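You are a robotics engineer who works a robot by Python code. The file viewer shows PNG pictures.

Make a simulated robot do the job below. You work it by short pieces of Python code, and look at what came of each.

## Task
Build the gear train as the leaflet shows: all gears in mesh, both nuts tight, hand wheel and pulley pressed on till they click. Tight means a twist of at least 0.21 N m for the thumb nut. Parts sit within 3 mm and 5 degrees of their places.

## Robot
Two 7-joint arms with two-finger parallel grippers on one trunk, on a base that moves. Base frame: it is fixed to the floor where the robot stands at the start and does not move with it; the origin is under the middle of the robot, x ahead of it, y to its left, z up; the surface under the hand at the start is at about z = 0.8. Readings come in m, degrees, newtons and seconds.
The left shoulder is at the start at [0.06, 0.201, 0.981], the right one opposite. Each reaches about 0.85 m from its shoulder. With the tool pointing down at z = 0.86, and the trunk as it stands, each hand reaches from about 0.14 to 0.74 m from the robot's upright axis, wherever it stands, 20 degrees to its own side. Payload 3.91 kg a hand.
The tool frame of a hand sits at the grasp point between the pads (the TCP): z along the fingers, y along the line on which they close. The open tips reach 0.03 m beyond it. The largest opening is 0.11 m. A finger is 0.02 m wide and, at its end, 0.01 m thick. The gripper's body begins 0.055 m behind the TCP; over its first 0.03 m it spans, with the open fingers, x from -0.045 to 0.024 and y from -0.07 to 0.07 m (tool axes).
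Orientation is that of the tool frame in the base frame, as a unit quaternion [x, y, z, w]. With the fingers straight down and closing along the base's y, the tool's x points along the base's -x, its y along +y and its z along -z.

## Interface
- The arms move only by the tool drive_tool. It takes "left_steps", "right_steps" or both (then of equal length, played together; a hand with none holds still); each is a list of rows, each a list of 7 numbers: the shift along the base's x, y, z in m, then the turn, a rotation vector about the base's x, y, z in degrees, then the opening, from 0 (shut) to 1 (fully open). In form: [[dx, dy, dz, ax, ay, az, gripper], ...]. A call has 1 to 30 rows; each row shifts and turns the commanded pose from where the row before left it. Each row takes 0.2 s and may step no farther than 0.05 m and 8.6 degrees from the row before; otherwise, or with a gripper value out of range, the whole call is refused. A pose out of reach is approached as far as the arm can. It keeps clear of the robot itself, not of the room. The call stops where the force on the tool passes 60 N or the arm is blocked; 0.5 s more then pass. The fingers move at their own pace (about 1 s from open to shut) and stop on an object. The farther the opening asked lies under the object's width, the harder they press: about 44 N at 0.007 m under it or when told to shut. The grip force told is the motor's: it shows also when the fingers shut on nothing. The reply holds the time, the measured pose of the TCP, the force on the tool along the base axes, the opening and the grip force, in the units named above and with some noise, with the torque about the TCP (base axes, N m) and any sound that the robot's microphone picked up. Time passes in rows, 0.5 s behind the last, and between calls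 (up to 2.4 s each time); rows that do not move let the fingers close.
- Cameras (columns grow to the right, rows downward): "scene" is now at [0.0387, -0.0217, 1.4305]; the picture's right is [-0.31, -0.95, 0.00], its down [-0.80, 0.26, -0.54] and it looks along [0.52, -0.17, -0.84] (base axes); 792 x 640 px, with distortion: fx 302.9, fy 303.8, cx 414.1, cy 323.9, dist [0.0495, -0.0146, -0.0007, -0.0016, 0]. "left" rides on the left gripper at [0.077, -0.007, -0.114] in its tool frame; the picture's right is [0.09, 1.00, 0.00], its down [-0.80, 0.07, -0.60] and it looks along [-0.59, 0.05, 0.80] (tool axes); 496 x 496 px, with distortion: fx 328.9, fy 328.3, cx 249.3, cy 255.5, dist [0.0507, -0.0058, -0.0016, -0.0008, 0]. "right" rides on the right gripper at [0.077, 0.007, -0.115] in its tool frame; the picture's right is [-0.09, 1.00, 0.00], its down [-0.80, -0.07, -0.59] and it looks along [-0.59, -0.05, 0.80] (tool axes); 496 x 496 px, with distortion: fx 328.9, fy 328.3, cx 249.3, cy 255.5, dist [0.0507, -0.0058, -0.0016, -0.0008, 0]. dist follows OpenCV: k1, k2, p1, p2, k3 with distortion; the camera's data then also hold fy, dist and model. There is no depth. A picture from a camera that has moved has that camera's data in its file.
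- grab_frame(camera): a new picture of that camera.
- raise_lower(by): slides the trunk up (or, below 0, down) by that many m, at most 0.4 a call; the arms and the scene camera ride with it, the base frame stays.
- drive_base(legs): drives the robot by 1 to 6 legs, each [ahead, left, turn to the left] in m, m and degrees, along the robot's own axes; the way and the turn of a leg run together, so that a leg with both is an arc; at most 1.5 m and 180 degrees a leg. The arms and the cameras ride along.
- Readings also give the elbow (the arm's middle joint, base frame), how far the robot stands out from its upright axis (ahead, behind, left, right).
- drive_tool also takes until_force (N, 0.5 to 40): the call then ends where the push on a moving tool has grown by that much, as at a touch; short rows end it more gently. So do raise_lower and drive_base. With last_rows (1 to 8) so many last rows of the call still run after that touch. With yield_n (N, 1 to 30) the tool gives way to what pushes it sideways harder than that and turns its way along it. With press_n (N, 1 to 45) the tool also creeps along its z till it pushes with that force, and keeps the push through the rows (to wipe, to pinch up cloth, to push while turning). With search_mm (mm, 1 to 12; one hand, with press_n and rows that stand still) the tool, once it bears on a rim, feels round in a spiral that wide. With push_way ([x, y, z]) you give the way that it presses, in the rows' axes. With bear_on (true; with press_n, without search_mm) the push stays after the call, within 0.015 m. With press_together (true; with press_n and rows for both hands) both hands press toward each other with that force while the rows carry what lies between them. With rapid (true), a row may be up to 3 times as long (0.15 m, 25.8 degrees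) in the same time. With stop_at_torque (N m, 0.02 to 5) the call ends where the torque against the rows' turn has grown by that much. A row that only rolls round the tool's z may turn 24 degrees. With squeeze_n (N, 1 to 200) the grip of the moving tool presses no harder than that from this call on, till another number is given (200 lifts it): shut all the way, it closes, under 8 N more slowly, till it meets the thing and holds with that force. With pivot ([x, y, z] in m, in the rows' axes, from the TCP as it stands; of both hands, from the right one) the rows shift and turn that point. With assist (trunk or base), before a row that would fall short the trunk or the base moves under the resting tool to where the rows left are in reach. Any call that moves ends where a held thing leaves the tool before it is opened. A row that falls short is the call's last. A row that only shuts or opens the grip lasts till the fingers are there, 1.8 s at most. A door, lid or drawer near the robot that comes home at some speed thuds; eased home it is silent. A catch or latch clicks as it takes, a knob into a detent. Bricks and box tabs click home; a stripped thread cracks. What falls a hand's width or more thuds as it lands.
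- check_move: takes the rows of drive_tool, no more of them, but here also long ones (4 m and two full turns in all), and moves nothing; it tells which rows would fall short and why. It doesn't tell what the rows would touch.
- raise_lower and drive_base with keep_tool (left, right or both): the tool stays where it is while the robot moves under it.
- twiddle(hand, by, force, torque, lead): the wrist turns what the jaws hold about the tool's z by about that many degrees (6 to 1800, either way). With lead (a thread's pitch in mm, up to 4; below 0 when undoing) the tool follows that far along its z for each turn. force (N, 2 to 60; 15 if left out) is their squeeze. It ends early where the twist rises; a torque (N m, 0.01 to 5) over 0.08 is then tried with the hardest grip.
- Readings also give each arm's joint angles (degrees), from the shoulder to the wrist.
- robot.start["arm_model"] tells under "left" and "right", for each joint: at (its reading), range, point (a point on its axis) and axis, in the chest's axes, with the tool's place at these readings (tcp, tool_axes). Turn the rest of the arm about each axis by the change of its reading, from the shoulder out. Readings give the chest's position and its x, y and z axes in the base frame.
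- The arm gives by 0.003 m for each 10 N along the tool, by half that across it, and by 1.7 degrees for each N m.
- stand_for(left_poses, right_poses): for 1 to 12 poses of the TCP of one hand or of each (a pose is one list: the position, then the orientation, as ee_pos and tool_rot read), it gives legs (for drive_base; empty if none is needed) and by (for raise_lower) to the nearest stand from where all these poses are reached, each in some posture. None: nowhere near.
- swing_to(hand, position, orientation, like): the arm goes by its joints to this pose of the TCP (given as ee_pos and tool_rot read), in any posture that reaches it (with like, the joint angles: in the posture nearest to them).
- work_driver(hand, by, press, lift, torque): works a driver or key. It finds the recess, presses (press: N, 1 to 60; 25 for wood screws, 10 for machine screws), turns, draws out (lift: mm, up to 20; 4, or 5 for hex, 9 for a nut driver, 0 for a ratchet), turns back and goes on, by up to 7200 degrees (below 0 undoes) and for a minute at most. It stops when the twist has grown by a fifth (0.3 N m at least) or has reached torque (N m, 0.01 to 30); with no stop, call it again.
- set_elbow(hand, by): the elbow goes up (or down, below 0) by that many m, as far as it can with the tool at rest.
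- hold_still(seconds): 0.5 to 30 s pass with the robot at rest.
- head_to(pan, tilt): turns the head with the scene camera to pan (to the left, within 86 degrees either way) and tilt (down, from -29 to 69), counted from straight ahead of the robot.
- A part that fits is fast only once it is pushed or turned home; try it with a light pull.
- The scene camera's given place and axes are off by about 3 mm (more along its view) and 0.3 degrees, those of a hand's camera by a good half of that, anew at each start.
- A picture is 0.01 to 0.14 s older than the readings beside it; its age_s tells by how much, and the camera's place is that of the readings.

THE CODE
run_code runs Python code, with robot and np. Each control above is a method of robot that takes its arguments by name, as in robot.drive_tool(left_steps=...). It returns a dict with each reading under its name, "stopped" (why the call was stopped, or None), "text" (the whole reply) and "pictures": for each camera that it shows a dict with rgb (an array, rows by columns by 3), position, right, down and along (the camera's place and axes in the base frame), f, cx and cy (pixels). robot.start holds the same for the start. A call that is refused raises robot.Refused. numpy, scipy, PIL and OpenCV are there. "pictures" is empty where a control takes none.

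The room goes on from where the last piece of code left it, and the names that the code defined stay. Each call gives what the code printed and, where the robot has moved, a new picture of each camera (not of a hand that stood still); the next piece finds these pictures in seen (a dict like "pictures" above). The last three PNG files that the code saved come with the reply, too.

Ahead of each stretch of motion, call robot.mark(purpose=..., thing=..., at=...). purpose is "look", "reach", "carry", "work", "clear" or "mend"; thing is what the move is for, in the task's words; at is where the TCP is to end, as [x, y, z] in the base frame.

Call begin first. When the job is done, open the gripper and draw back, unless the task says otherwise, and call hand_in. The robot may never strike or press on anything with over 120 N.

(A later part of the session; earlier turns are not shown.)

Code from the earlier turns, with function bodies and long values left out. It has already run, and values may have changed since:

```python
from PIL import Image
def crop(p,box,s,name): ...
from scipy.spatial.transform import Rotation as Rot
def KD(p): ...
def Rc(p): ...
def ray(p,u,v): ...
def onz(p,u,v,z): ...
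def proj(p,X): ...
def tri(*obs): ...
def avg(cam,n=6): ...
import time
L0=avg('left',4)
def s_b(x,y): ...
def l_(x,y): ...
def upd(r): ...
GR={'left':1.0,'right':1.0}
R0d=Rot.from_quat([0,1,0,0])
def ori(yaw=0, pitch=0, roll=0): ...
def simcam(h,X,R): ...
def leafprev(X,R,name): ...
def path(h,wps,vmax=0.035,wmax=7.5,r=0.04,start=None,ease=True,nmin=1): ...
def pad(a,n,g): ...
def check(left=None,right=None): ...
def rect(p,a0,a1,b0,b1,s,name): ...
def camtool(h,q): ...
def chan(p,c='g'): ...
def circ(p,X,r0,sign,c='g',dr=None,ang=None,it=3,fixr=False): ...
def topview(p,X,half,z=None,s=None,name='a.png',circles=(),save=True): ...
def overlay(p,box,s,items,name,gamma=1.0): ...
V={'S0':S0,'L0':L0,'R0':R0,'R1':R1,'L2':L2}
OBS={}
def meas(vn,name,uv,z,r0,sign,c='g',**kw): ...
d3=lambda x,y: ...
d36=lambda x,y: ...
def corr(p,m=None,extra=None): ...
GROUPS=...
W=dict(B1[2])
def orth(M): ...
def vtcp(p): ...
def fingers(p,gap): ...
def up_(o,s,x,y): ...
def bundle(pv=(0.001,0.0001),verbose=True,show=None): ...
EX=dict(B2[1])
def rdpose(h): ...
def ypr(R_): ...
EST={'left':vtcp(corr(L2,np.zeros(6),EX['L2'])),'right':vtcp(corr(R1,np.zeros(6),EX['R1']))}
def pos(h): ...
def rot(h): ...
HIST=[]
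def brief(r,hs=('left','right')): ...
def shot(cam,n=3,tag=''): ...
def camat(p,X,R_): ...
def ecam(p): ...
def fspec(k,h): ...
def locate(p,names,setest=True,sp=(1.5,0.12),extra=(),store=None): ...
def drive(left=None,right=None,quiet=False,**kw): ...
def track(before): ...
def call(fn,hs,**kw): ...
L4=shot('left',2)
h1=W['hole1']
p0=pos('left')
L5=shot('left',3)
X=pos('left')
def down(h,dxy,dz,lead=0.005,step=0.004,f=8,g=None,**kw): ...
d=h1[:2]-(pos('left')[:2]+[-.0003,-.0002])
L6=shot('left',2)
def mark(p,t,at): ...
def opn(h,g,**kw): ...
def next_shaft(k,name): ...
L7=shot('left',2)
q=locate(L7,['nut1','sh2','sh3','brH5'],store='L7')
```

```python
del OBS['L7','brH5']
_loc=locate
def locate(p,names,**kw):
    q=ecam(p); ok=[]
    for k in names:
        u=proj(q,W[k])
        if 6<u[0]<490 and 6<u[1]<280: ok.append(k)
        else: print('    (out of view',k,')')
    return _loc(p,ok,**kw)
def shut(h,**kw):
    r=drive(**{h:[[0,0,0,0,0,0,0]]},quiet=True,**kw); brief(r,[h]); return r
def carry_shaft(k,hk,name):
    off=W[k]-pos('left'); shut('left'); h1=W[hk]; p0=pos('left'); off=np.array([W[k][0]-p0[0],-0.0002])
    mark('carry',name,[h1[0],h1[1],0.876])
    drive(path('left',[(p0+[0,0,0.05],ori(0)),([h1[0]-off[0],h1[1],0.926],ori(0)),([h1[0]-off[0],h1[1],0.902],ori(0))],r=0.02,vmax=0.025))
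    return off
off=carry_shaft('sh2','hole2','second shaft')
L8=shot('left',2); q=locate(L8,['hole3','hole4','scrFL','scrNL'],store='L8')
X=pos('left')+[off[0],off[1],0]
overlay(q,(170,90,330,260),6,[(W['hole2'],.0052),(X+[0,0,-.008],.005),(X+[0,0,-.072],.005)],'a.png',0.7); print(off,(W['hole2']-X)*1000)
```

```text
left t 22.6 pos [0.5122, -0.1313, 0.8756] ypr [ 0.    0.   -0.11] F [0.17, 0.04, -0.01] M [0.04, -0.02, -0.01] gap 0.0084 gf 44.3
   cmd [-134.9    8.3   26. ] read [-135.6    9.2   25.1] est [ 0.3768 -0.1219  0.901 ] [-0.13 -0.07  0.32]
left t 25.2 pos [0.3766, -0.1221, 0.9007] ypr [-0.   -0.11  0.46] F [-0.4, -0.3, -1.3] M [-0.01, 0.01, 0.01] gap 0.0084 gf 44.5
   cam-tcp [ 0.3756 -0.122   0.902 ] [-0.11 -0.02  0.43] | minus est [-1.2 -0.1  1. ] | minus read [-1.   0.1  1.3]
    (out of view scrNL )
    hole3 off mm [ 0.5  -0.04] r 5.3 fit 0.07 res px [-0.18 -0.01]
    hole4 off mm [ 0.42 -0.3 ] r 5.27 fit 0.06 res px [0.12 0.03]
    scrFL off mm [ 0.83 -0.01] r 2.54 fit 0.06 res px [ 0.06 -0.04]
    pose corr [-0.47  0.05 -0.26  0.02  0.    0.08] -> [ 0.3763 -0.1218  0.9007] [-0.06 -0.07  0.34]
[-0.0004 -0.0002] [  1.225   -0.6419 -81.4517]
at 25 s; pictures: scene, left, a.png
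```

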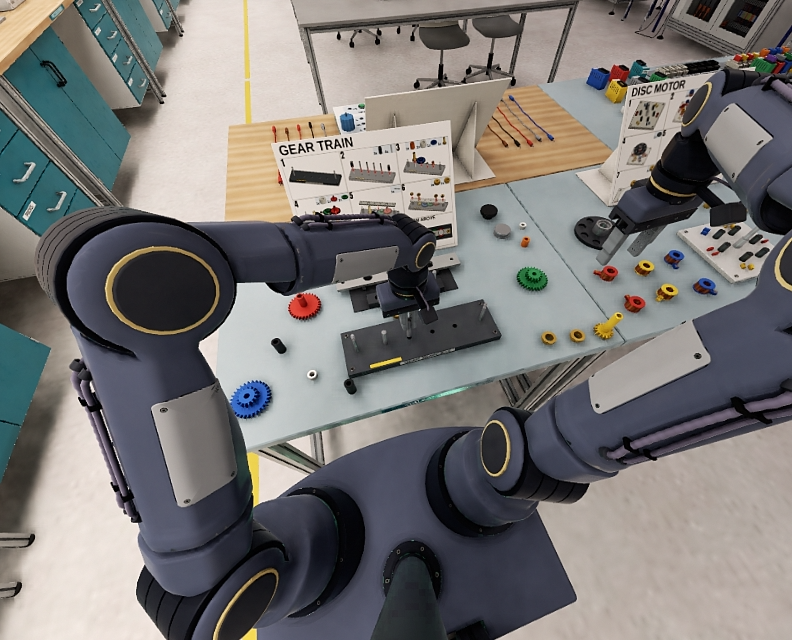

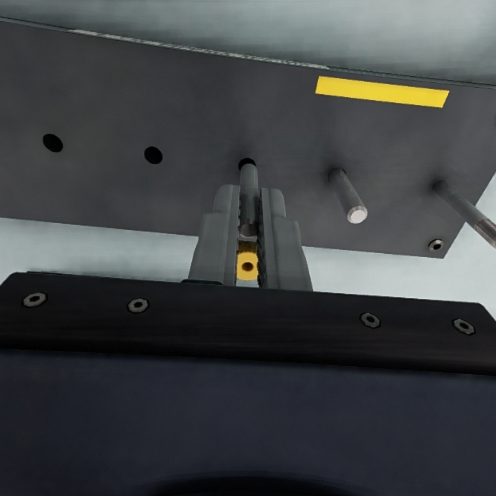

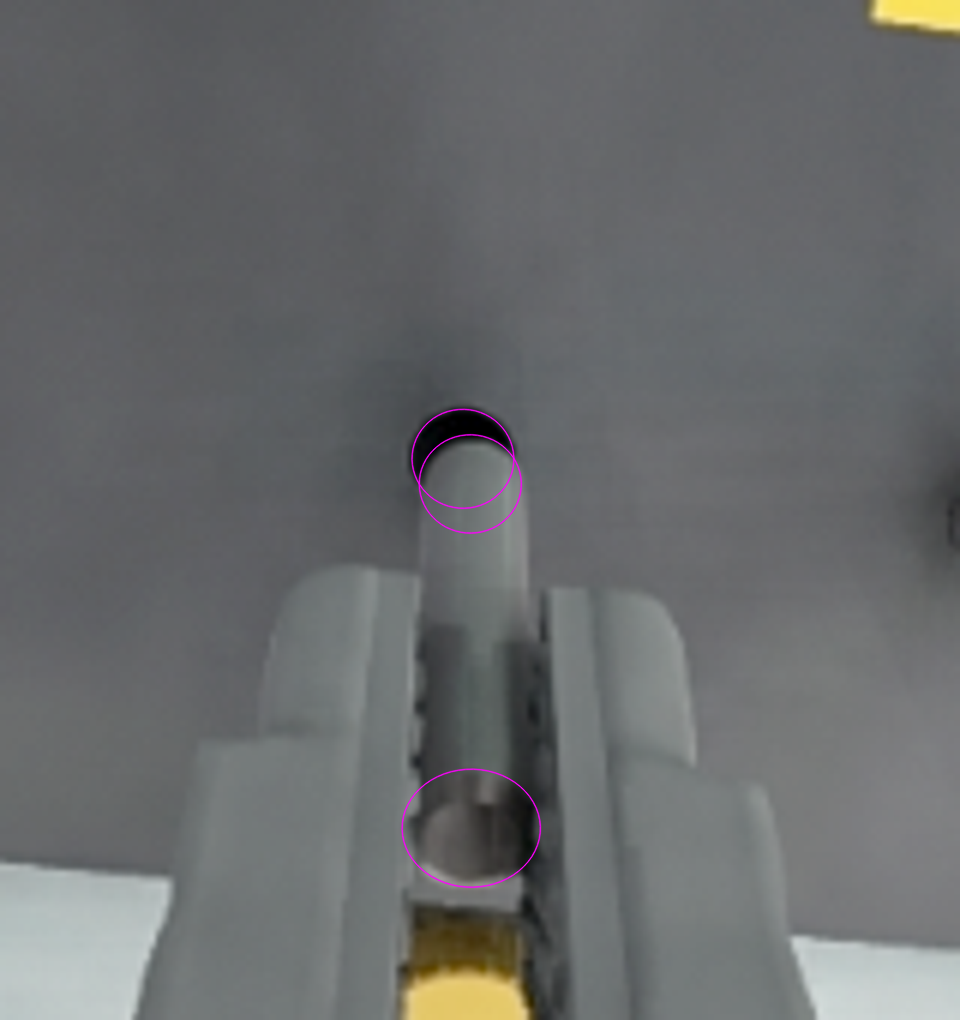

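```python
r=down('left',[.0007,-.0010],0.029)
if pos('left')[2]<0.878:
    r=next_shaft('sh3','third shaft')
    L9=shot('left',2); q=locate(L9,['nut1','sh3','sh4','brH4'],store='L9')
    print((W['sh3']-pos('left'))*1000)
```

```text
cmd [  0.7  -1.  -29. ] read [  0.7  -0.4 -24.3] est [ 0.3771 -0.1222  0.8764] [-0.06 -0.07  0.35]
STOPPED: stopped in row 8 (left hand): the force on the tool changed by as much as was asked; the commanded pose now lies on the row's line, as far along as the tool got
left t 27.6 pos [0.3773, -0.1225, 0.8764] ypr [-0.   -0.11  0.46] F [0.5, 0.4, 0.4] M [0.05, 0.0, -0.01] gap 0.0084 gf 43.9
  | stopped in row 8 (left hand): the force on the tool changed by as much as was asked; the commanded pose now lies on the row's line, as far along as the tool got
   cmd [133.3 -57.8  -0.1] read [134.6 -59.1  -1.2] est [ 0.5118 -0.1816  0.8749] [-0.15 -0.2   0.04]
left t 31.1 pos [0.512, -0.1818, 0.8749] ypr [-0.11 -0.23  0.11] F [-0.5, 0.2, 0.4] M [0.02, 0.02, -0.05] gap 0.0274 gf 0.1
   cam-tcp [ 0.512  -0.1803  0.8758] [-0.06 -0.29  0.07] | minus est [0.2 1.3 0.9] | minus read [-0.   1.5  0.9]
    nut1 off mm [0.9  0.07] r 14.08 fit 0.09 res px [-0.19 -0.2 ]
    sh3 off mm [ 0.8  -0.55] r 5.04 fit 0.07 res px [0.14 0.18]
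    sh4 off mm [ 0.74 -0.64] r 5.08 fit 0.1 res px [ 0.06 -0.08]
    brH4 off mm [ 0.59 -0.62] r 12.2 fit 0.08 res px [-0.02  0.11]
    pose corr [-0.63  0.52 -0.41 -0.12 -0.02  0.13] -> [ 0.5112 -0.1811  0.8745] [-0.02 -0.22 -0.08]
[-0.7142  0.9056 -6.4589]
at 31 s; pictures: scene, left
```

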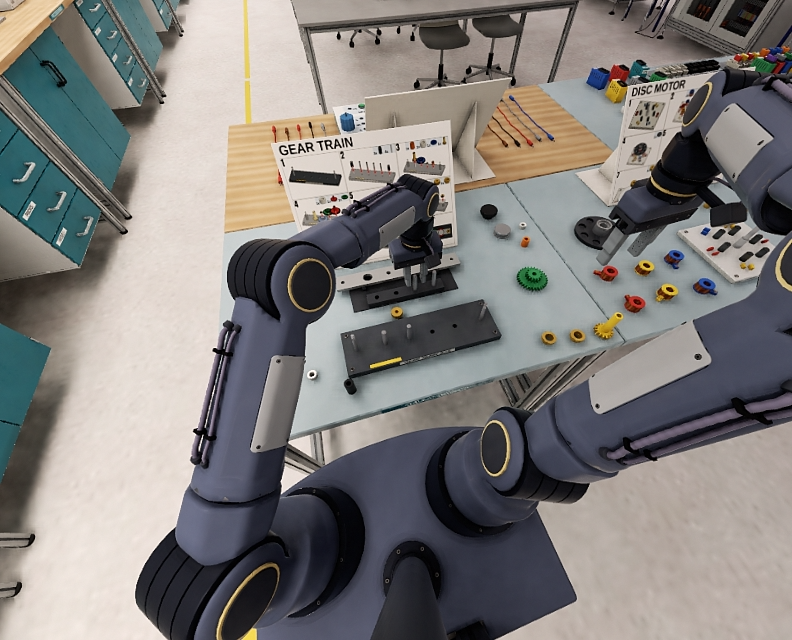

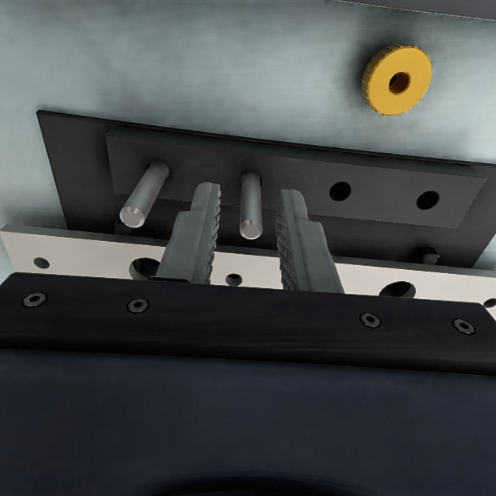

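```python
def carry_shaft(k,hk,name):
    d=W[k]-pos('left')
    drive([[0,float(d[1]),0,0,0,0,0.18],[0,0,0,0,0,0,0]]); h1=W[hk]; p0=pos('left'); off=np.array([W[k][0]-p0[0],0])
    mark('carry',name,[h1[0],h1[1],0.876])
    drive(path('left',[(p0+[0,0,0.05],ori(0)),([h1[0]-off[0],h1[1],0.926],ori(0)),([h1[0]-off[0],h1[1],0.901],ori(0))],r=0.02,vmax=0.025))
    return off,p0[2]
def held(q,off,dz):
    X,R_=q['tool']; return X+(R_*R0d.inv()).apply([off[0],off[1],dz])
off,zg=carry_shaft('sh3','hole3','third shaft')
L10=shot('left',2); q=locate(L10,['hole4','scrFR','scrNR','nut1'],store='L10')
Xb=held(q,off,0.804-zg)
overlay(q,(170,90,330,260),6,[(W['hole3'],.0052),(held(q,off,.868-zg),.005),(Xb,.005)],'a.png',0.7); print(off,(W['hole3']-Xb)*1000)
```

```text
cmd [0.  0.9 0. ] read [0.  1.8 0.5] est [ 0.5112 -0.1793  0.875 ] [-0.02 -0.11  0.04]
left t 32.2 pos [0.512, -0.18, 0.8754] ypr [-0.11 -0.11  0.23] F [0.7, -0.1, -0.1] M [-0.01, 0.01, 0.01] gap 0.0084 gf 43.6
   cmd [-135.2    0.3   26. ] read [-136.7    1.4   25.3] est [ 0.3747 -0.1781  0.9004] [-0.05 -0.22 -0.02]
left t 35.0 pos [0.3753, -0.1786, 0.9007] ypr [-0.11 -0.23  0.11] F [-0.9, -0.4, 0.0] M [-0.03, -0.02, -0.03] gap 0.0084 gf 43.8
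   cam-tcp [ 0.3759 -0.1784  0.903 ] [-0.05 -0.17  0.19] | minus est [ 1.2 -0.3  2.5] | minus read [0.6 0.2 2.3]
    (out of view scrNR )
    hole4 off mm [-0.92  0.55] r 5.29 fit 0.06 res px [-0.    0.21]
    scrFR off mm [-0.4   0.37] r 2.5 fit 0.06 res px [-0.02 -0.23]
    nut1 off mm [-0.9   0.83] r 13.82 fit 0.5 res px [0.   0.01]
    pose corr [ 1.01 -0.67 -0.3   0.03  0.   -0.08] -> [ 0.3757 -0.1788  0.9001] [-0.13 -0.22  0.01]
[-0.0007  0.    ] [-0.0047 -0.2848 -9.8181]
at 35 s; pictures: scene, left, a.png
```

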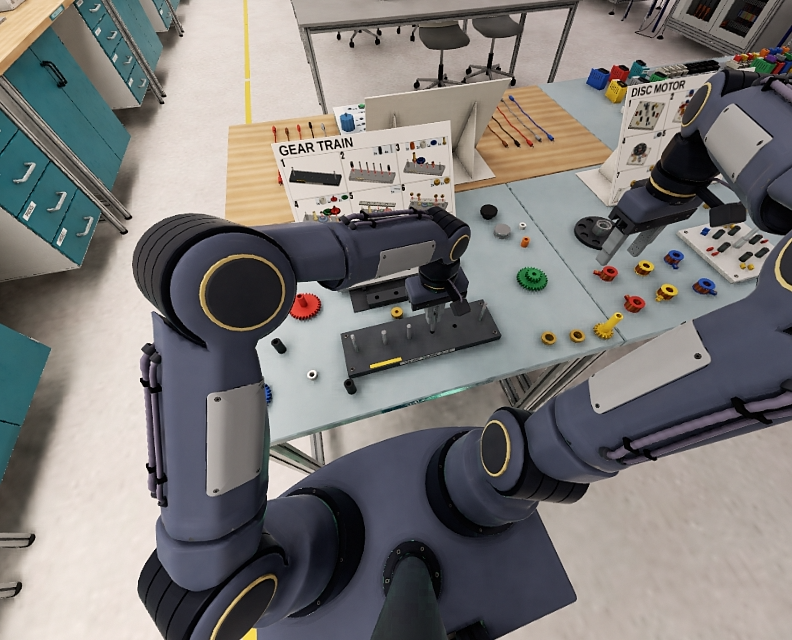

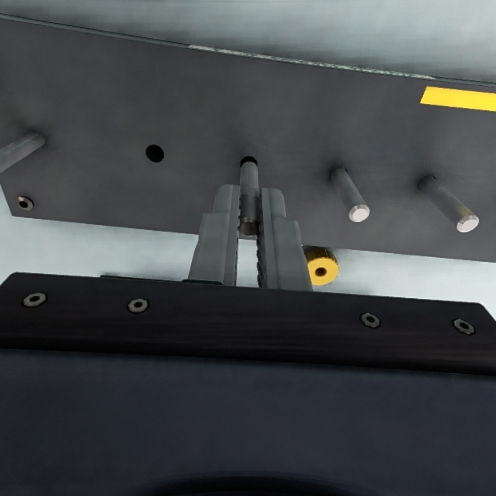

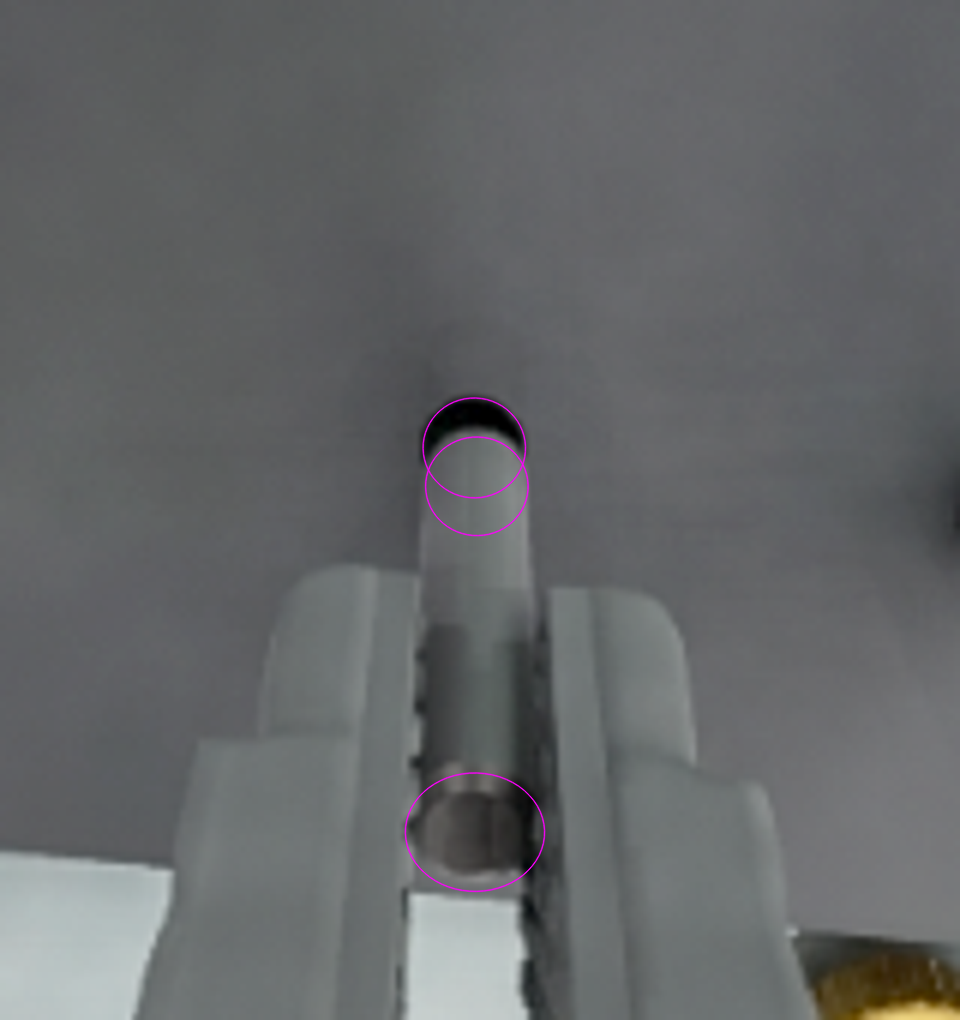

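```python
r=down('left',[.0006,-.0002],0.029)
if pos('left')[2]<0.878:
    r=next_shaft('sh4','fourth shaft')
    L11=shot('left',2); q=locate(L11,['nut1','sh4','brH5'],store='L11')
    print((W['sh4']-pos('left'))*1000)
```

```text
cmd [  0.6  -0.2 -29. ] read [  1.   -0.4 -24.3] est [ 0.3767 -0.1792  0.8759] [-0.02 -0.22  0.02]
left t 36.9 pos [0.3763, -0.179, 0.8764] ypr [-0.   -0.23  0.11] F [-0.6, 2.2, 4.8] M [0.16, -0.05, -0.02] gap 0.0084 gf 43.9
   cmd [132.1 -50.6  -0.3] read [133.6 -50.5  -6. ] est [ 0.5102 -0.2299  0.8704] [-0.01  0.   -0.07]
left t 40.9 pos [0.5099, -0.2298, 0.8708] ypr [0. 0. 0.] F [0.4, 0.1, -0.1] M [-0.01, -0.04, -0.03] gap 0.0275 gf 0.1
   cam-tcp [ 0.509  -0.2296  0.8734] [-0.05  0.14 -0.01] | minus est [-1.2  0.3  3. ] | minus read [-0.9  0.2  2.6]
    (out of view nut1 )
    sh4 off mm [-0.    0.45] r 5.01 fit 0.07 res px [ 0.05 -0.02]
    brH5 off mm [-0.36  1.18] r 4.48 fit 0.1 res px [-0.08  0.03]
    pose corr [-0.76 -0.53  1.22 -0.03 -0.01 -0.02] -> [ 0.5094 -0.2304  0.8716] [-0.03 -0.01 -0.1 ]
[-0.6098  0.4086 -3.5603]
at 41 s; pictures: scene, left
```

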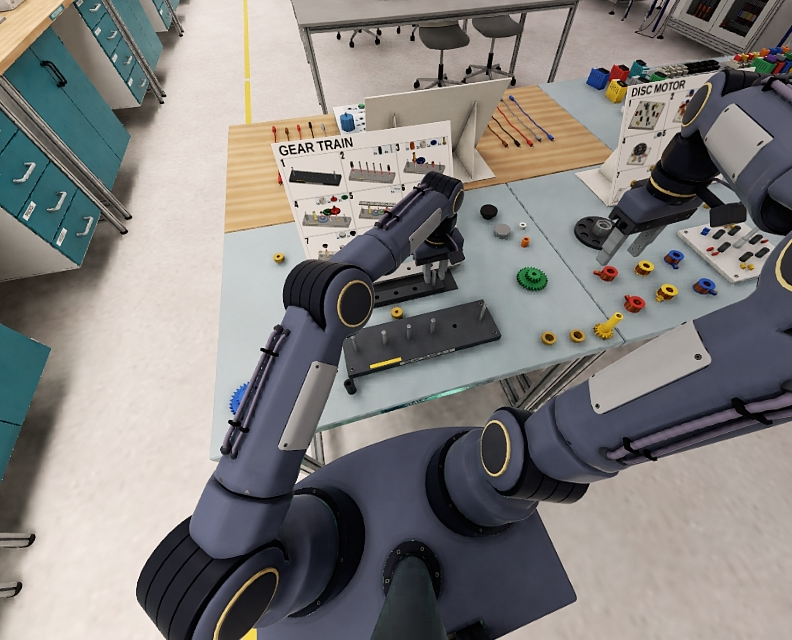

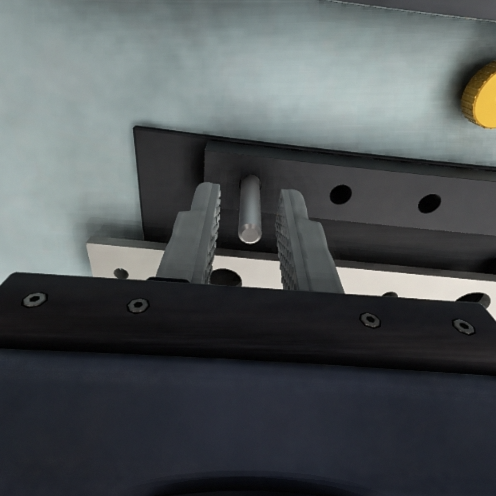

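```python
CMD={h:(EST[h][0].copy(),EST[h][1]) for h in EST}
CMD['left']=(CMD['left'][0],ori(0))
_path=path
def path(h,wps,start=None,**kw): return _path(h,wps,start=CMD[h] if start is None else start,**kw)
def drive(left=None,right=None,quiet=False,**kw):
    n=max(len(left or []),len(right or [])); r=None; rows={}
    if left: rows['left']=pad(left,n,GR['left'])
    if right: rows['right']=pad(right,n,GR['right'])
    for i in range(0,n,30):
        before={h:rdpose(h) for h in ('left','right')}
        r=upd(robot.drive_tool(**{h+'_steps':v[i:i+30] for h,v in rows.items()},**kw))
        track(before)
        for h,v in rows.items():
            A=np.array(v[i:i+30],float); GR[h]=A[-1,6]; d=A[:,:3].sum(0); dr=rdpose(h)[0]-before[h][0]
            dR=Rot.identity()
            for a in A: dR=Rot.from_rotvec(np.radians(a[3:6]))*dR
            X,R_=CMD[h]; X=X+d; R_=dR*R_
            if any(k in kw for k in('yield_n','pivot','search_mm')) or (r.get('stopped') and 'lies on the row' not in r['stopped']): X,R_=EST[h][0].copy(),EST[h][1]
            elif r.get('stopped') or 'press_n' in kw:
                X[2]=EST[h][0][2]
                if dR.magnitude()>0.02: R_=EST[h][1]
            CMD[h]=(X,R_)
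            HIST.append((h,d,dr,rdpose(h)[0],kw))
            if not quiet: print('   cmd',np.round(d*1000,1),'read',np.round(dr*1000,1),'est',EST[h][0],ypr(EST[h][1]),'CMD',X,ypr(R_))
        if r.get('stopped'): break
    if not quiet: brief(r,list(rows))
    return r
_loc2=locate
def locate(p,names,sync=0.4,**kw):
    q=_loc2(p,names,**kw); h=p['cam']
    if sync and kw.get('setest',True):
        X,R_=CMD[h]; CMD[h]=(X+sync*(EST[h][0]-X),Rot.from_rotvec(0.5*sync*(EST[h][1]*R_.inv()).as_rotvec())*R_)
    return q
def carry_shaft(k,hk,name):
    d=W[k]-pos('left')
    drive([[0,float(d[1])*.5,0,0,0,0,0.18],[0,0,0,0,0,0,0]]); h1=W[hk]; p0=pos('left'); off=np.array([W[k][0]-p0[0],0])
    mark('carry',name,[h1[0],h1[1],p0[2]])
    drive(path('left',[(CMD['left'][0]+[0,0,0.05],ori(0)),([h1[0]-off[0],h1[1],p0[2]+.05],ori(0)),([h1[0]-off[0],h1[1],p0[2]+.026],ori(0))],r=0.02,vmax=0.025))
    return off,p0[2]
off,zg=carry_shaft('sh4','hole4','fourth shaft')
L12=shot('left',2); q=locate(L12,['scrFR','scrNR','nut1'],store='L12')
Xb=held(q,off,0.804-zg)
overlay(q,(170,90,330,260),6,[(W['hole4'],.0052),(held(q,off,.868-zg),.005),(Xb,.005)],'a.png',0.7); print(off,(W['hole4']-Xb)*1000)
```

```text
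cmd [0.  0.2 0. ] read [0.1 0.1 0. ] est [ 0.5095 -0.2303  0.8716] [ 0.08 -0.01  0.01] CMD [ 0.5094 -0.2302  0.8716] [0. 0. 0.]
left t 41.9 pos [0.51, -0.2297, 0.8708] ypr [ 0.11 -0.    0.11] F [0.1, -1.1, 0.4] M [-0.03, -0.02, 0.04] gap 0.0086 gf 44.0
   cmd [-135.1   -5.    26. ] read [-134.1   -4.8   27.5] est [ 0.3756 -0.235   0.8989] [0.09 0.11 0.16] CMD [ 0.3743 -0.2352  0.8976] [0. 0. 0.]
left t 44.5 pos [0.3759, -0.2345, 0.8983] ypr [0.11 0.11 0.23] F [-0.8, 0.0, 0.1] M [0.0, 0.01, 0.0] gap 0.0086 gf 44.0
   cam-tcp [ 0.3733 -0.2339  0.9   ] [0.06 0.1  0.25] | minus est [-2.3  1.   1.1] | minus read [-2.6  0.6  1.7]
    scrFR off mm [ 0.21 -0.19] r 4.44 fit 0.37 res px [0.86 2.73]
    scrNR off mm [2.23 0.03] r 2.56 fit 0.07 res px [-0.13 -0.6 ]
    nut1 off mm [2.69 1.35] r 14.12 fit 0.16 res px [-0.46 -0.06]
    pose corr [-1.81 -0.04 -0.7  -0.14  0.04 -0.03] -> [ 0.3738 -0.235   0.8982] [0.06 0.15 0.01]
[-0.0007  0.    ] [  0.7408  -0.2456 -11.2852]
at 45 s; pictures: scene, left, a.png
```

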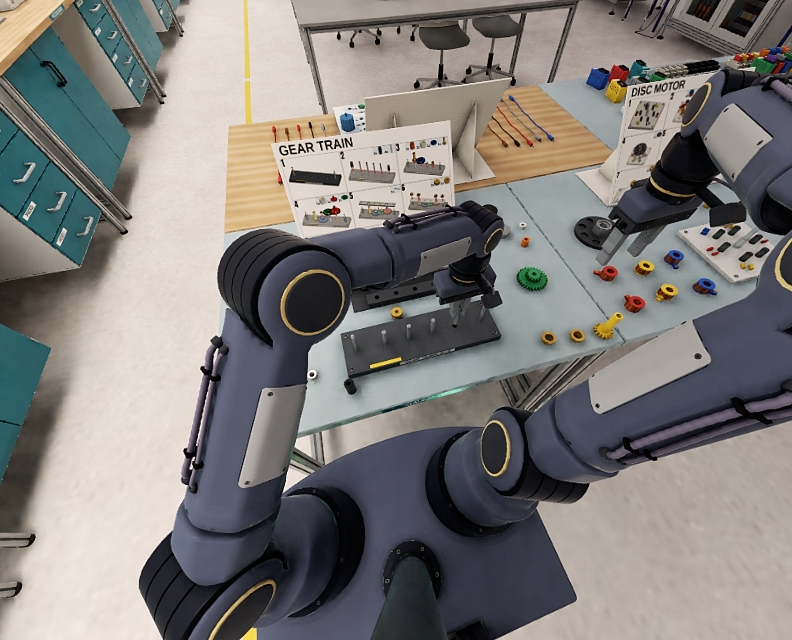

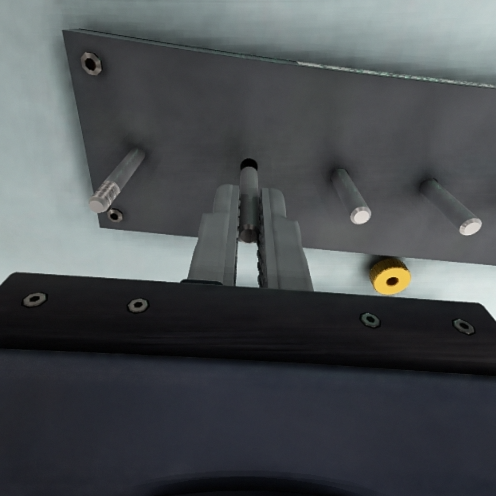

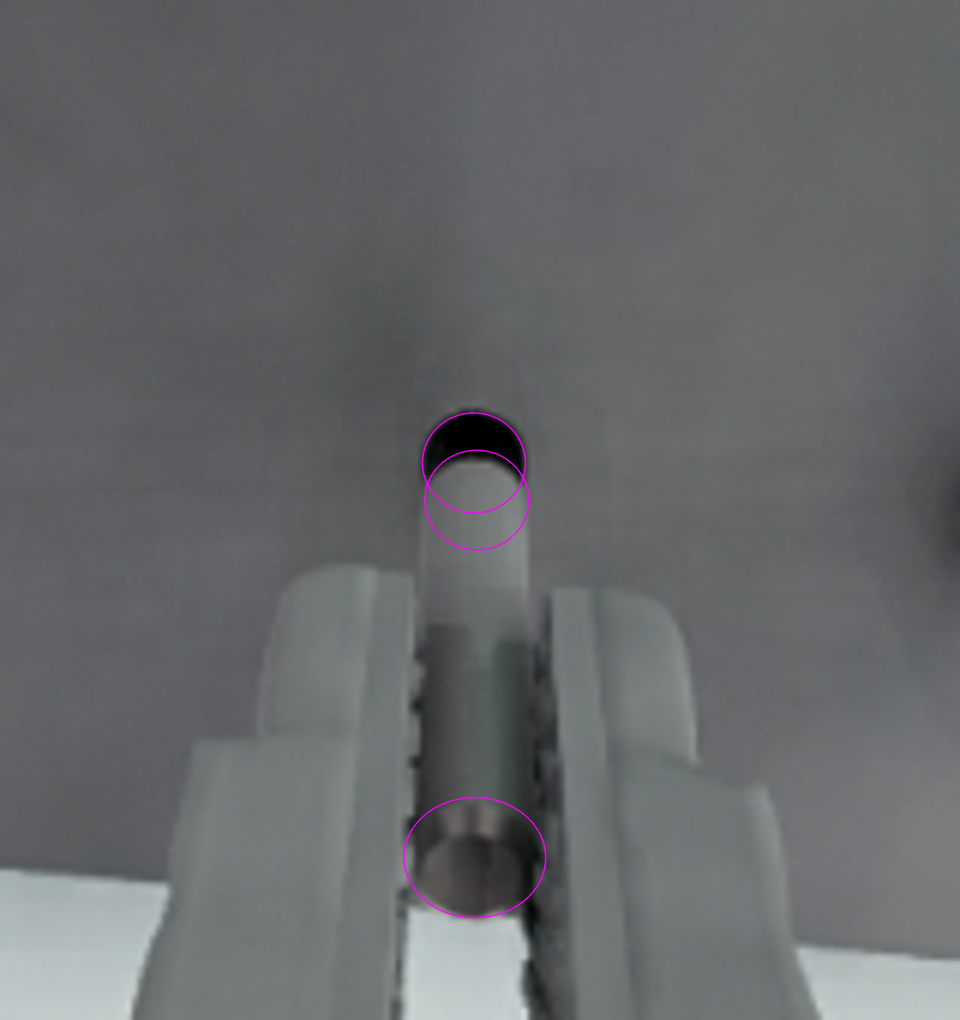

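```python
del OBS['L12','scrFR']
r=down('left',[-.0002,-.0002],0.033)
L13=shot('left',2)
for n_,p in(('a',L6),('b',L13)):
    q=ecam(p)
a=overlay(ecam(L6),(330,160,450,290),6,[],None,0.7); b=overlay(ecam(L12),(60,120,180,250),6,[],None,0.7)
Image.fromarray(np.hstack([a,b])).save('a.png')
a=overlay(ecam(L5),(396,0,496,70),7,[],None,0.6); b=overlay(L0,(206,78,306,148),7,[],None,0.6)
Image.fromarray(np.hstack([a,b])).save('b.png')
```

```text
cmd [ -0.2  -0.2 -33. ] read [ -1.5  -1.  -27.9] est [ 0.3724 -0.236   0.8703] [0.06 0.03 0.02] CMD [ 0.3739 -0.2353  0.8703] [0.01 0.03 0.  ]
STOPPED: stopped in row 9 (left hand): the force on the tool changed by as much as was asked; the commanded pose now lies on the row's line, as far along as the tool got
left t 47.0 pos [0.3744, -0.2355, 0.8704] ypr [ 0.11 -0.    0.23] F [1.3, 1.8, 0.7] M [0.04, -0.03, 0.01] gap 0.0086 gf 44.1
  | stopped in row 9 (left hand): the force on the tool changed by as much as was asked; the commanded pose now lies on the row's line, as far along as the tool got
   cam-tcp [ 0.3747 -0.2346  0.8736] [0.12 0.07 0.32] | minus est [2.4 1.4 3.3] | minus read [0.3 0.9 3.2]
at 47 s; pictures: scene, left, a.png, b.png
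```

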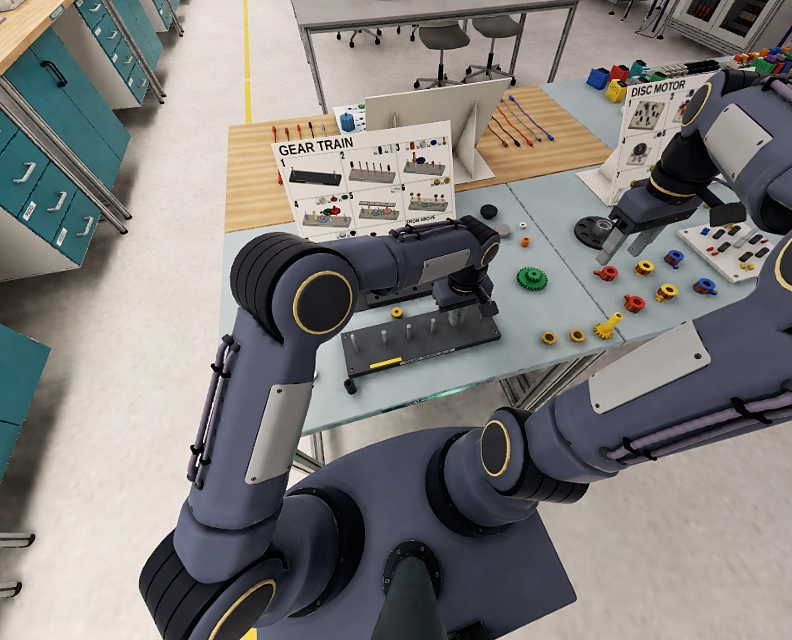

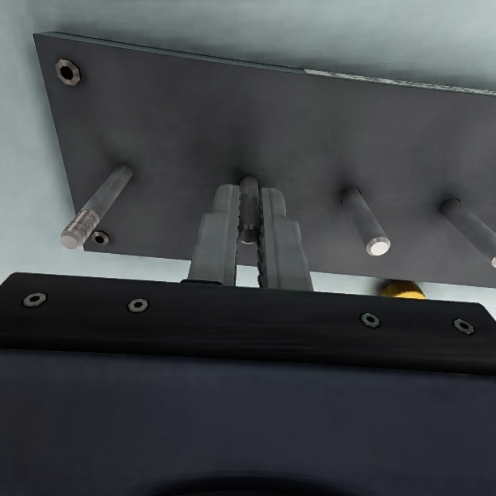

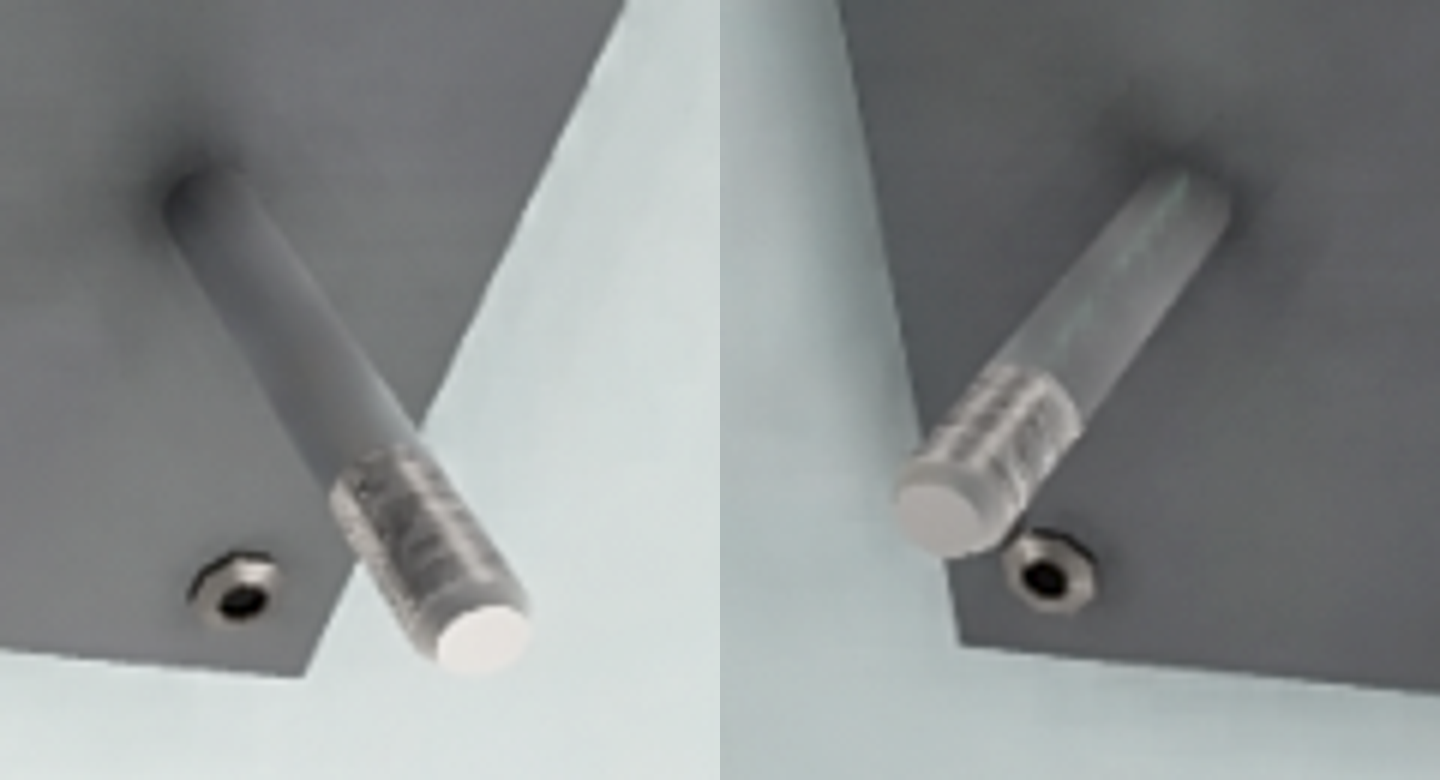

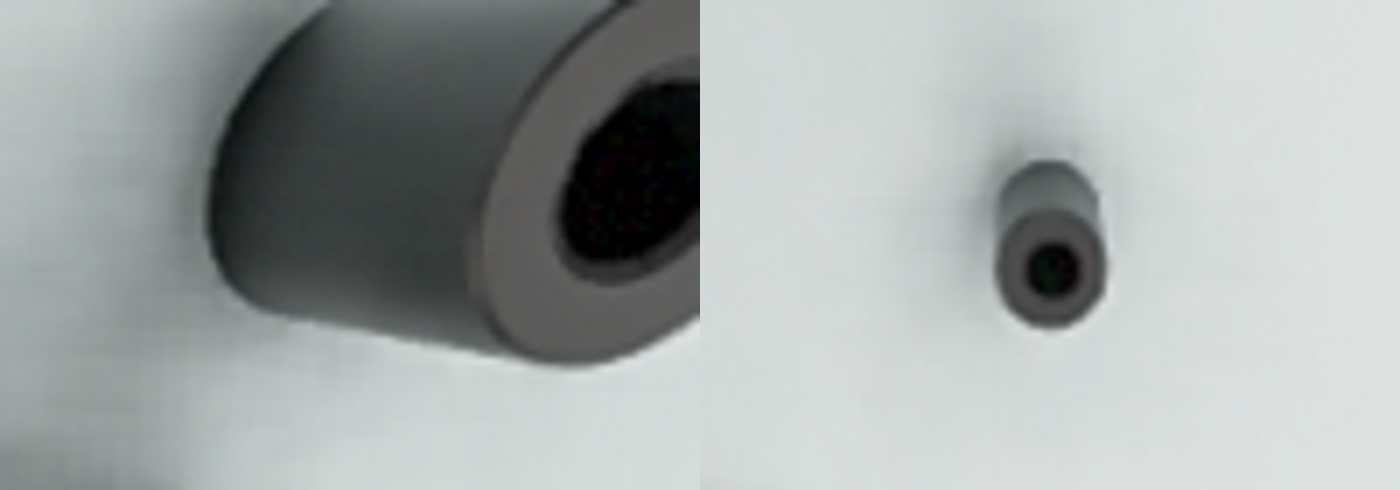

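```python
def addobs(vn,name,X,r0,sign,c='g',**kw):
    p=V[vn]; q=ecam(p) if 'est' in p else corr(p,None,EX[vn])
    C,r_,e_=circ(q,X,r0,sign,c,**kw); OBS[vn,name]=proj(q,C); print(vn,name,C,round(r_*1000,2),round(e_,2)); return C
def vcam(vn): return ecam(V[vn]) if 'est' in V[vn] else corr(V[vn],None,EX[vn])
V['L13']=L13
sL,e_=tri((vcam('L6'),*up_((330,160),6,484,641)),(vcam('L2'),*d3(1384,186))); print(sL,e_)
sR,e_=tri((vcam('L12'),*up_((60,120),6,941-720,520)),(vcam('R1'),*d36(1365,653)),(vcam('R0'),*d3(452,238))); print(sR,e_)
for vn in('L6','L5','L2'): addobs(vn,'studL',sL,.0034,-1,dr=.001)
OBS['L0','studL']=np.array(d3(273,113))
addobs('L12','studR',sR,.0034,-1,dr=.001)
addobs('L13','studR',sR,.0034,-1,dr=.0015); addobs('L13','scrNR',W['scrNR'],.0025,1,dr=.0015);addobs('L13','scrFR',W['scrFR'],.0025,1,dr=.0012); addobs('L12','scrFR',W['scrFR'],.0025,1,dr=.001)
for vn,ks in dict(L8=[1],L10=[1,2],L12=[2,3],L13=[3]).items():
    for k in ks: addobs(vn,'ps%d'%k,[*W['hole%d'%k][:2],.8675],.0036,-1,dr=.001)
b1,e_=tri((vcam('L0'),*up_((206,78),7,352,269)),(vcam('S0'),*s_b(202,454)[1:])); print(b1,e_)
for z in(.84,.844,.848): print(z,onz(vcam('S0'),*s_b(418,579)[1:],z),circ(vcam('L5'),onz(vcam('L5'),*up_((396,0),7,645,180),z),.0055,1,dr=.0015))
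```

```text
[ 0.3805 -0.0011  0.8858] [0.0002980556778337793, 0.0002980556778337287]
[ 0.3717 -0.3008  0.8835] [0.0007370687266740019, 0.00048745323358207973, 0.0005062436811114516]
L6 studL [ 0.3804 -0.0009  0.8858] 2.88 0.03
L5 studL [ 0.3807 -0.0006  0.8858] 3.0 0.03
L2 studL [ 0.3807 -0.001   0.8858] 2.91 0.06
L12 studR [ 0.371  -0.3001  0.8835] 3.98 0.17
L13 studR [ 0.3728 -0.3019  0.8835] 4.59 0.13
L13 scrNR [ 0.3267 -0.318   0.8218] 2.54 0.05
L13 scrFR [ 0.4125 -0.3207  0.8218] 2.52 0.04
L12 scrFR [ 0.4142 -0.3204  0.8218] 2.5 0.08
L8 ps1 [ 0.3801 -0.0654  0.8675] 3.85 0.14
L10 ps1 [ 0.379  -0.0656  0.8675] 3.76 0.21
L10 ps2 [ 0.3782 -0.1221  0.8675] 3.9 0.28
L12 ps2 [ 0.3781 -0.1215  0.8675] 3.7 0.2
L12 ps3 [ 0.3761 -0.1782  0.8675] 3.82 0.2
L13 ps3 [ 0.3743 -0.1792  0.8675] 3.64 0.15
[0.4472 0.164  0.8367] [0.0011981573249146115, 0.0011981573249145753]
0.84 [0.3006 0.0309 0.84  ] (array([0.3014, 0.0308, 0.84  ]), np.float64(0.005155646069900058), 0.13506807944389798)
0.844 [0.2988 0.0305 0.844 ] (array([0.3015, 0.0284, 0.844 ]), np.float64(0.005039950474841053), 0.1341458066161847)
0.848 [0.2971 0.0302 0.848 ] (array([0.3015, 0.0261, 0.848 ]), np.float64(0.004924199553564121), 0.13309765006416058)
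at 47 s; pictures: none, as the robot has not moved
```

```python
OBS['L12','studR']=up_((60,120),6,941-720,520); del OBS['L13','studR']
OBS['R1','studR']=np.array(d36(1365,653)); del OBS['R1','studR']
a=overlay(L13,(50,215,100,260),14,[],'a.png',0.8)
q=vcam('L13'); C,r_,e_=circ(q,onz(q,69.7,241.5,.885),.003,-1,dr=.0006); print(C,r_,e_,proj(q,C)); OBS['L13','studR']=proj(q,C)
if ('L10','nut1') in OBS: del OBS['L10','nut1']
GROUPS+= [['studL','studR'],['ps1','ps2','ps3']]
t=time.time(); B3=bundle((1.0,0.08)); print(time.time()-t)
```

```text
[ 0.3696 -0.3009  0.885 ] 0.002653349490473956 0.03164602850898795 [ 68.7796 241.4798]
cost 151.6986800933456 finger [ 1.3299 -0.234   0.9132] rms 0.40154285265853057
[[ 1.9  -0.19 -1.86 -0.38  0.04  0.01]
 [ 0.46  0.75 -0.21 -0.1   0.01  0.08]
 [-0.4  -2.38 -1.22  0.02  0.07  0.09]]
L0 rms 0.13 [-0.27 -1.34  0.52 -0.01  0.03 -0.02]
L10 rms 0.78 [ 0.19 -0.07 -0.43  0.08 -0.02 -0.06]
L11 rms 0.03 [ 0.11  0.24  0.42 -0.02 -0.03  0.03]
L12 rms 0.67 [ 0.77 -0.34  0.23  0.01  0.   -0.03]
L13 rms 0.05 [-0.4   0.52 -0.32 -0.04  0.09 -0.17]
L2 rms 0.08 [ 0.47 -0.46  1.22 -0.06 -0.01 -0.02]
L3 rms 0.04 [ 0.09  0.42  1.54 -0.04  0.03 -0.06]
L4 rms 0.04 [-0.22 -0.16  0.69 -0.04  0.03  0.05]
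L5 rms 0.07 [-0.21 -0.04 -0.09 -0.03  0.02  0.07]
L6 rms 0.08 [ 0.07 -0.    0.71 -0.12  0.08 -0.04]
L7 rms 0.04 [-1.51 -0.5  -0.25  0.02  0.04 -0.06]
L8 rms 0.1 [ 0.79  0.03 -0.13  0.02 -0.16  0.14]
L9 rms 0.03 [-0.85  0.24  1.07 -0.02  0.05 -0.  ]
R0 rms 0.12 [-0.5   0.58  2.51  0.05 -0.05  0.06]
R1 rms 0.04 [ 1.18  1.39 -0.02  0.1  -0.04 -0.02]
S0 rms 0.22 [ 0.   -0.37  0.22  0.02  0.06  0.  ]
blue [0.3444 0.2317 0.8289]
brH1 [ 0.5823 -0.0726  0.8247]
brH2 [ 0.5807 -0.1287  0.8247]
brH3 [ 0.5789 -0.1846  0.8247]
brH4 [ 0.5771 -0.2407  0.8247]
brH5 [ 0.5748 -0.306   0.8247]
green [ 0.4544 -0.4892  0.8272]
hole1 [ 0.3781 -0.0661  0.8223]
hole2 [ 0.3764 -0.1223  0.8222]
hole3 [ 0.3746 -0.1783  0.8222]
hole4 [ 0.3729 -0.2343  0.8222]
nut1 [ 0.457  -0.1153  0.8191]
nut2 [0.7327 0.1431 0.8191]
ps1 [ 0.3772 -0.0671  0.8737]
ps2 [ 0.3764 -0.1238  0.8735]
ps3 [ 0.3737 -0.179   0.8737]
redtop [0.5502 0.098  0.8512]
scrFL [0.4235 0.0159 0.8251]
scrFR [ 0.413  -0.3189  0.825 ]
scrNL [0.3377 0.0186 0.825 ]
scrNR [ 0.3274 -0.3161  0.825 ]
sh1 [ 0.5123 -0.0798  0.8711]
sh2 [ 0.5108 -0.1296  0.8711]
sh3 [ 0.5092 -0.1795  0.8711]
sh4 [ 0.5075 -0.2292  0.8711]
studL [ 0.3799 -0.0008  0.8883]
studR [ 0.3708 -0.3     0.8875]
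white1 [0.3581 0.1052 0.8151]
43.389792919158936
at 47 s; pictures: a.png
```

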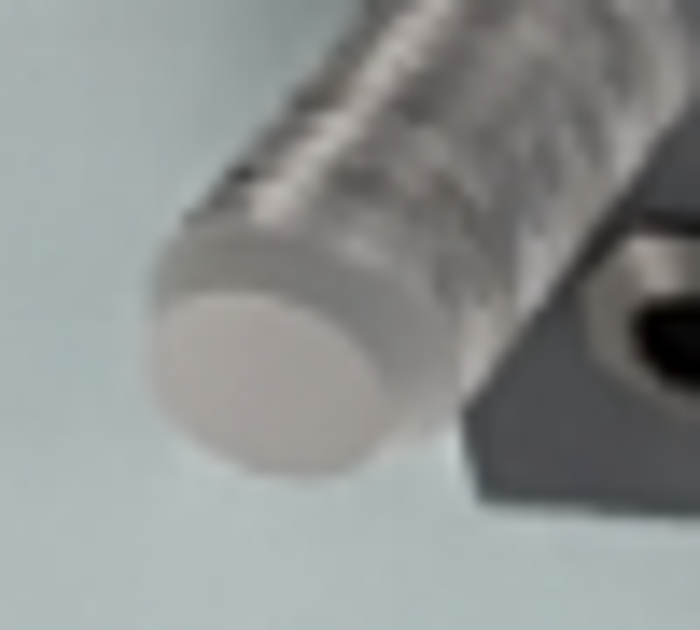

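```python
ims=[]
for vn,k in [('L8',1),('L10',1),('L10',2),('L12',2),('L12',3),('L13',3)]:
    q=vcam(vn); X=np.array([*W['hole%d'%k][:2],.8705]); 
    # centroid of the bright top face
    im=topview(q,X,.008,s=15000,save=False); g=im.astype(float).mean(2); 
    C,r_,e_=circ(q,X,.0038,-1,dr=.0012,it=4); OBS[vn,'ps%d'%k]=proj(q,C); print(vn,k,C,r_,e_)
    ims.append(topview(q,X,.008,s=15000,save=False,circles=[(C,r_)]))
Image.fromarray(np.hstack(ims)).save('a.png')
```

```text
L8 1 [ 0.3785 -0.0666  0.8705] 0.003803574447572467 0.228876034741866
L10 1 [ 0.3784 -0.0683  0.8705] 0.003680450349995775 0.23567263947612663
L10 2 [ 0.3768 -0.1235  0.8705] 0.0037954647887688633 0.22462202000728496
L12 2 [ 0.3765 -0.124   0.8705] 0.0036310927509969892 0.2011272305298294
L12 3 [ 0.3745 -0.1795  0.8705] 0.0037481644678364965 0.2173620678071084
L13 3 [ 0.375  -0.18    0.8705] 0.003641498897777138 0.2773738165869638
at 47 s; pictures: a.png
```

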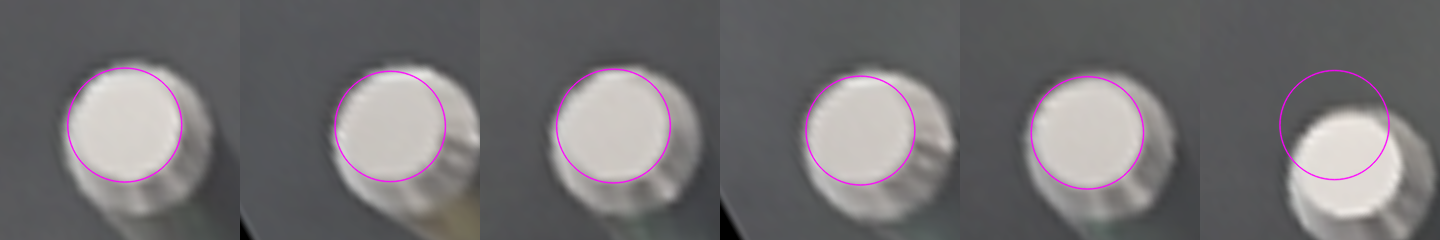

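```python
q=vcam('L13'); C,r_,e_=circ(q,[0.3724,-0.1807,.8705],.0036,-1,dr=.0008,it=4); OBS['L13','ps3']=proj(q,C); print(C,r_,e_)
B3=bundle((1.0,0.08))
```

```text
[ 0.3723 -0.1808  0.8705] 0.003551866600423795 0.15319006452268064
cost 70.41534860588393 finger [ 1.2559 -0.2555  0.627 ] rms 0.36513010778434823
[[ 2.09 -0.77 -1.74 -0.44  0.03 -0.01]
 [ 0.52  0.87 -0.15 -0.11 -0.01  0.05]
 [-0.43 -2.32 -1.17 -0.01  0.08  0.07]]
L0 rms 0.11 [-0.26 -1.31  0.21  0.    0.05 -0.05]
L10 rms 0.14 [-0.25  0.04 -0.38  0.01 -0.02  0.04]
L11 rms 0.03 [ 0.08  0.2   0.37 -0.01 -0.03  0.03]
L12 rms 0.09 [ 0.72 -0.45 -0.11 -0.03 -0.01 -0.03]
L13 rms 0.05 [-0.53  0.3  -0.48 -0.07  0.07 -0.1 ]
L2 rms 0.07 [ 0.5  -0.49  1.16 -0.05  0.01 -0.03]
L3 rms 0.04 [-0.03  0.39  1.47 -0.04  0.02 -0.08]
L4 rms 0.04 [-0.33 -0.18  0.61 -0.04  0.03  0.04]
L5 rms 0.05 [-0.4  -0.05 -0.25 -0.02 -0.03  0.04]
L6 rms 0.06 [-0.14 -0.05  0.52 -0.11  0.03 -0.07]
L7 rms 0.03 [-1.65 -0.56 -0.32  0.02  0.02 -0.05]
L8 rms 0.05 [ 1.19  0.15  0.17  0.03 -0.02  0.07]
L9 rms 0.03 [-0.91  0.2   0.96 -0.02  0.05  0.01]
R0 rms 0.11 [-0.63  0.63  2.42  0.03 -0.04  0.05]
R1 rms 0.04 [ 1.28  1.48 -0.16  0.08 -0.04 -0.02]
S0 rms 0.22 [ 0.05 -0.32  0.22  0.01  0.05  0.  ]
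blue [0.3445 0.2316 0.8286]
brH1 [ 0.5823 -0.0726  0.8248]
brH2 [ 0.5807 -0.1287  0.8248]
brH3 [ 0.579  -0.1846  0.8248]
brH4 [ 0.5771 -0.2407  0.8248]
brH5 [ 0.575  -0.306   0.8248]
green [ 0.4545 -0.4891  0.8274]
hole1 [ 0.3782 -0.0662  0.8222]
hole2 [ 0.3765 -0.1223  0.8221]
hole3 [ 0.3748 -0.1784  0.8221]
hole4 [ 0.373  -0.2345  0.8221]
nut1 [ 0.4571 -0.1154  0.819 ]
nut2 [0.7327 0.1429 0.819 ]
ps1 [ 0.3782 -0.0665  0.8727]
ps2 [ 0.3765 -0.1226  0.8726]
ps3 [ 0.3742 -0.1787  0.8727]
redtop [0.5502 0.098  0.8511]
scrFL [0.4235 0.0158 0.8252]
scrFR [ 0.4131 -0.319   0.8251]
scrNL [0.3378 0.0184 0.8251]
scrNR [ 0.3275 -0.3163  0.8251]
sh1 [ 0.5124 -0.0799  0.8711]
sh2 [ 0.5108 -0.1297  0.8711]
sh3 [ 0.5093 -0.1795  0.8711]
sh4 [ 0.5076 -0.2292  0.8711]
studL [ 0.38   -0.0009  0.8882]
studR [ 0.3704 -0.2997  0.8882]
white1 [0.3582 0.1051 0.8149]
at 47 s; pictures: none, as the robot has not moved
```

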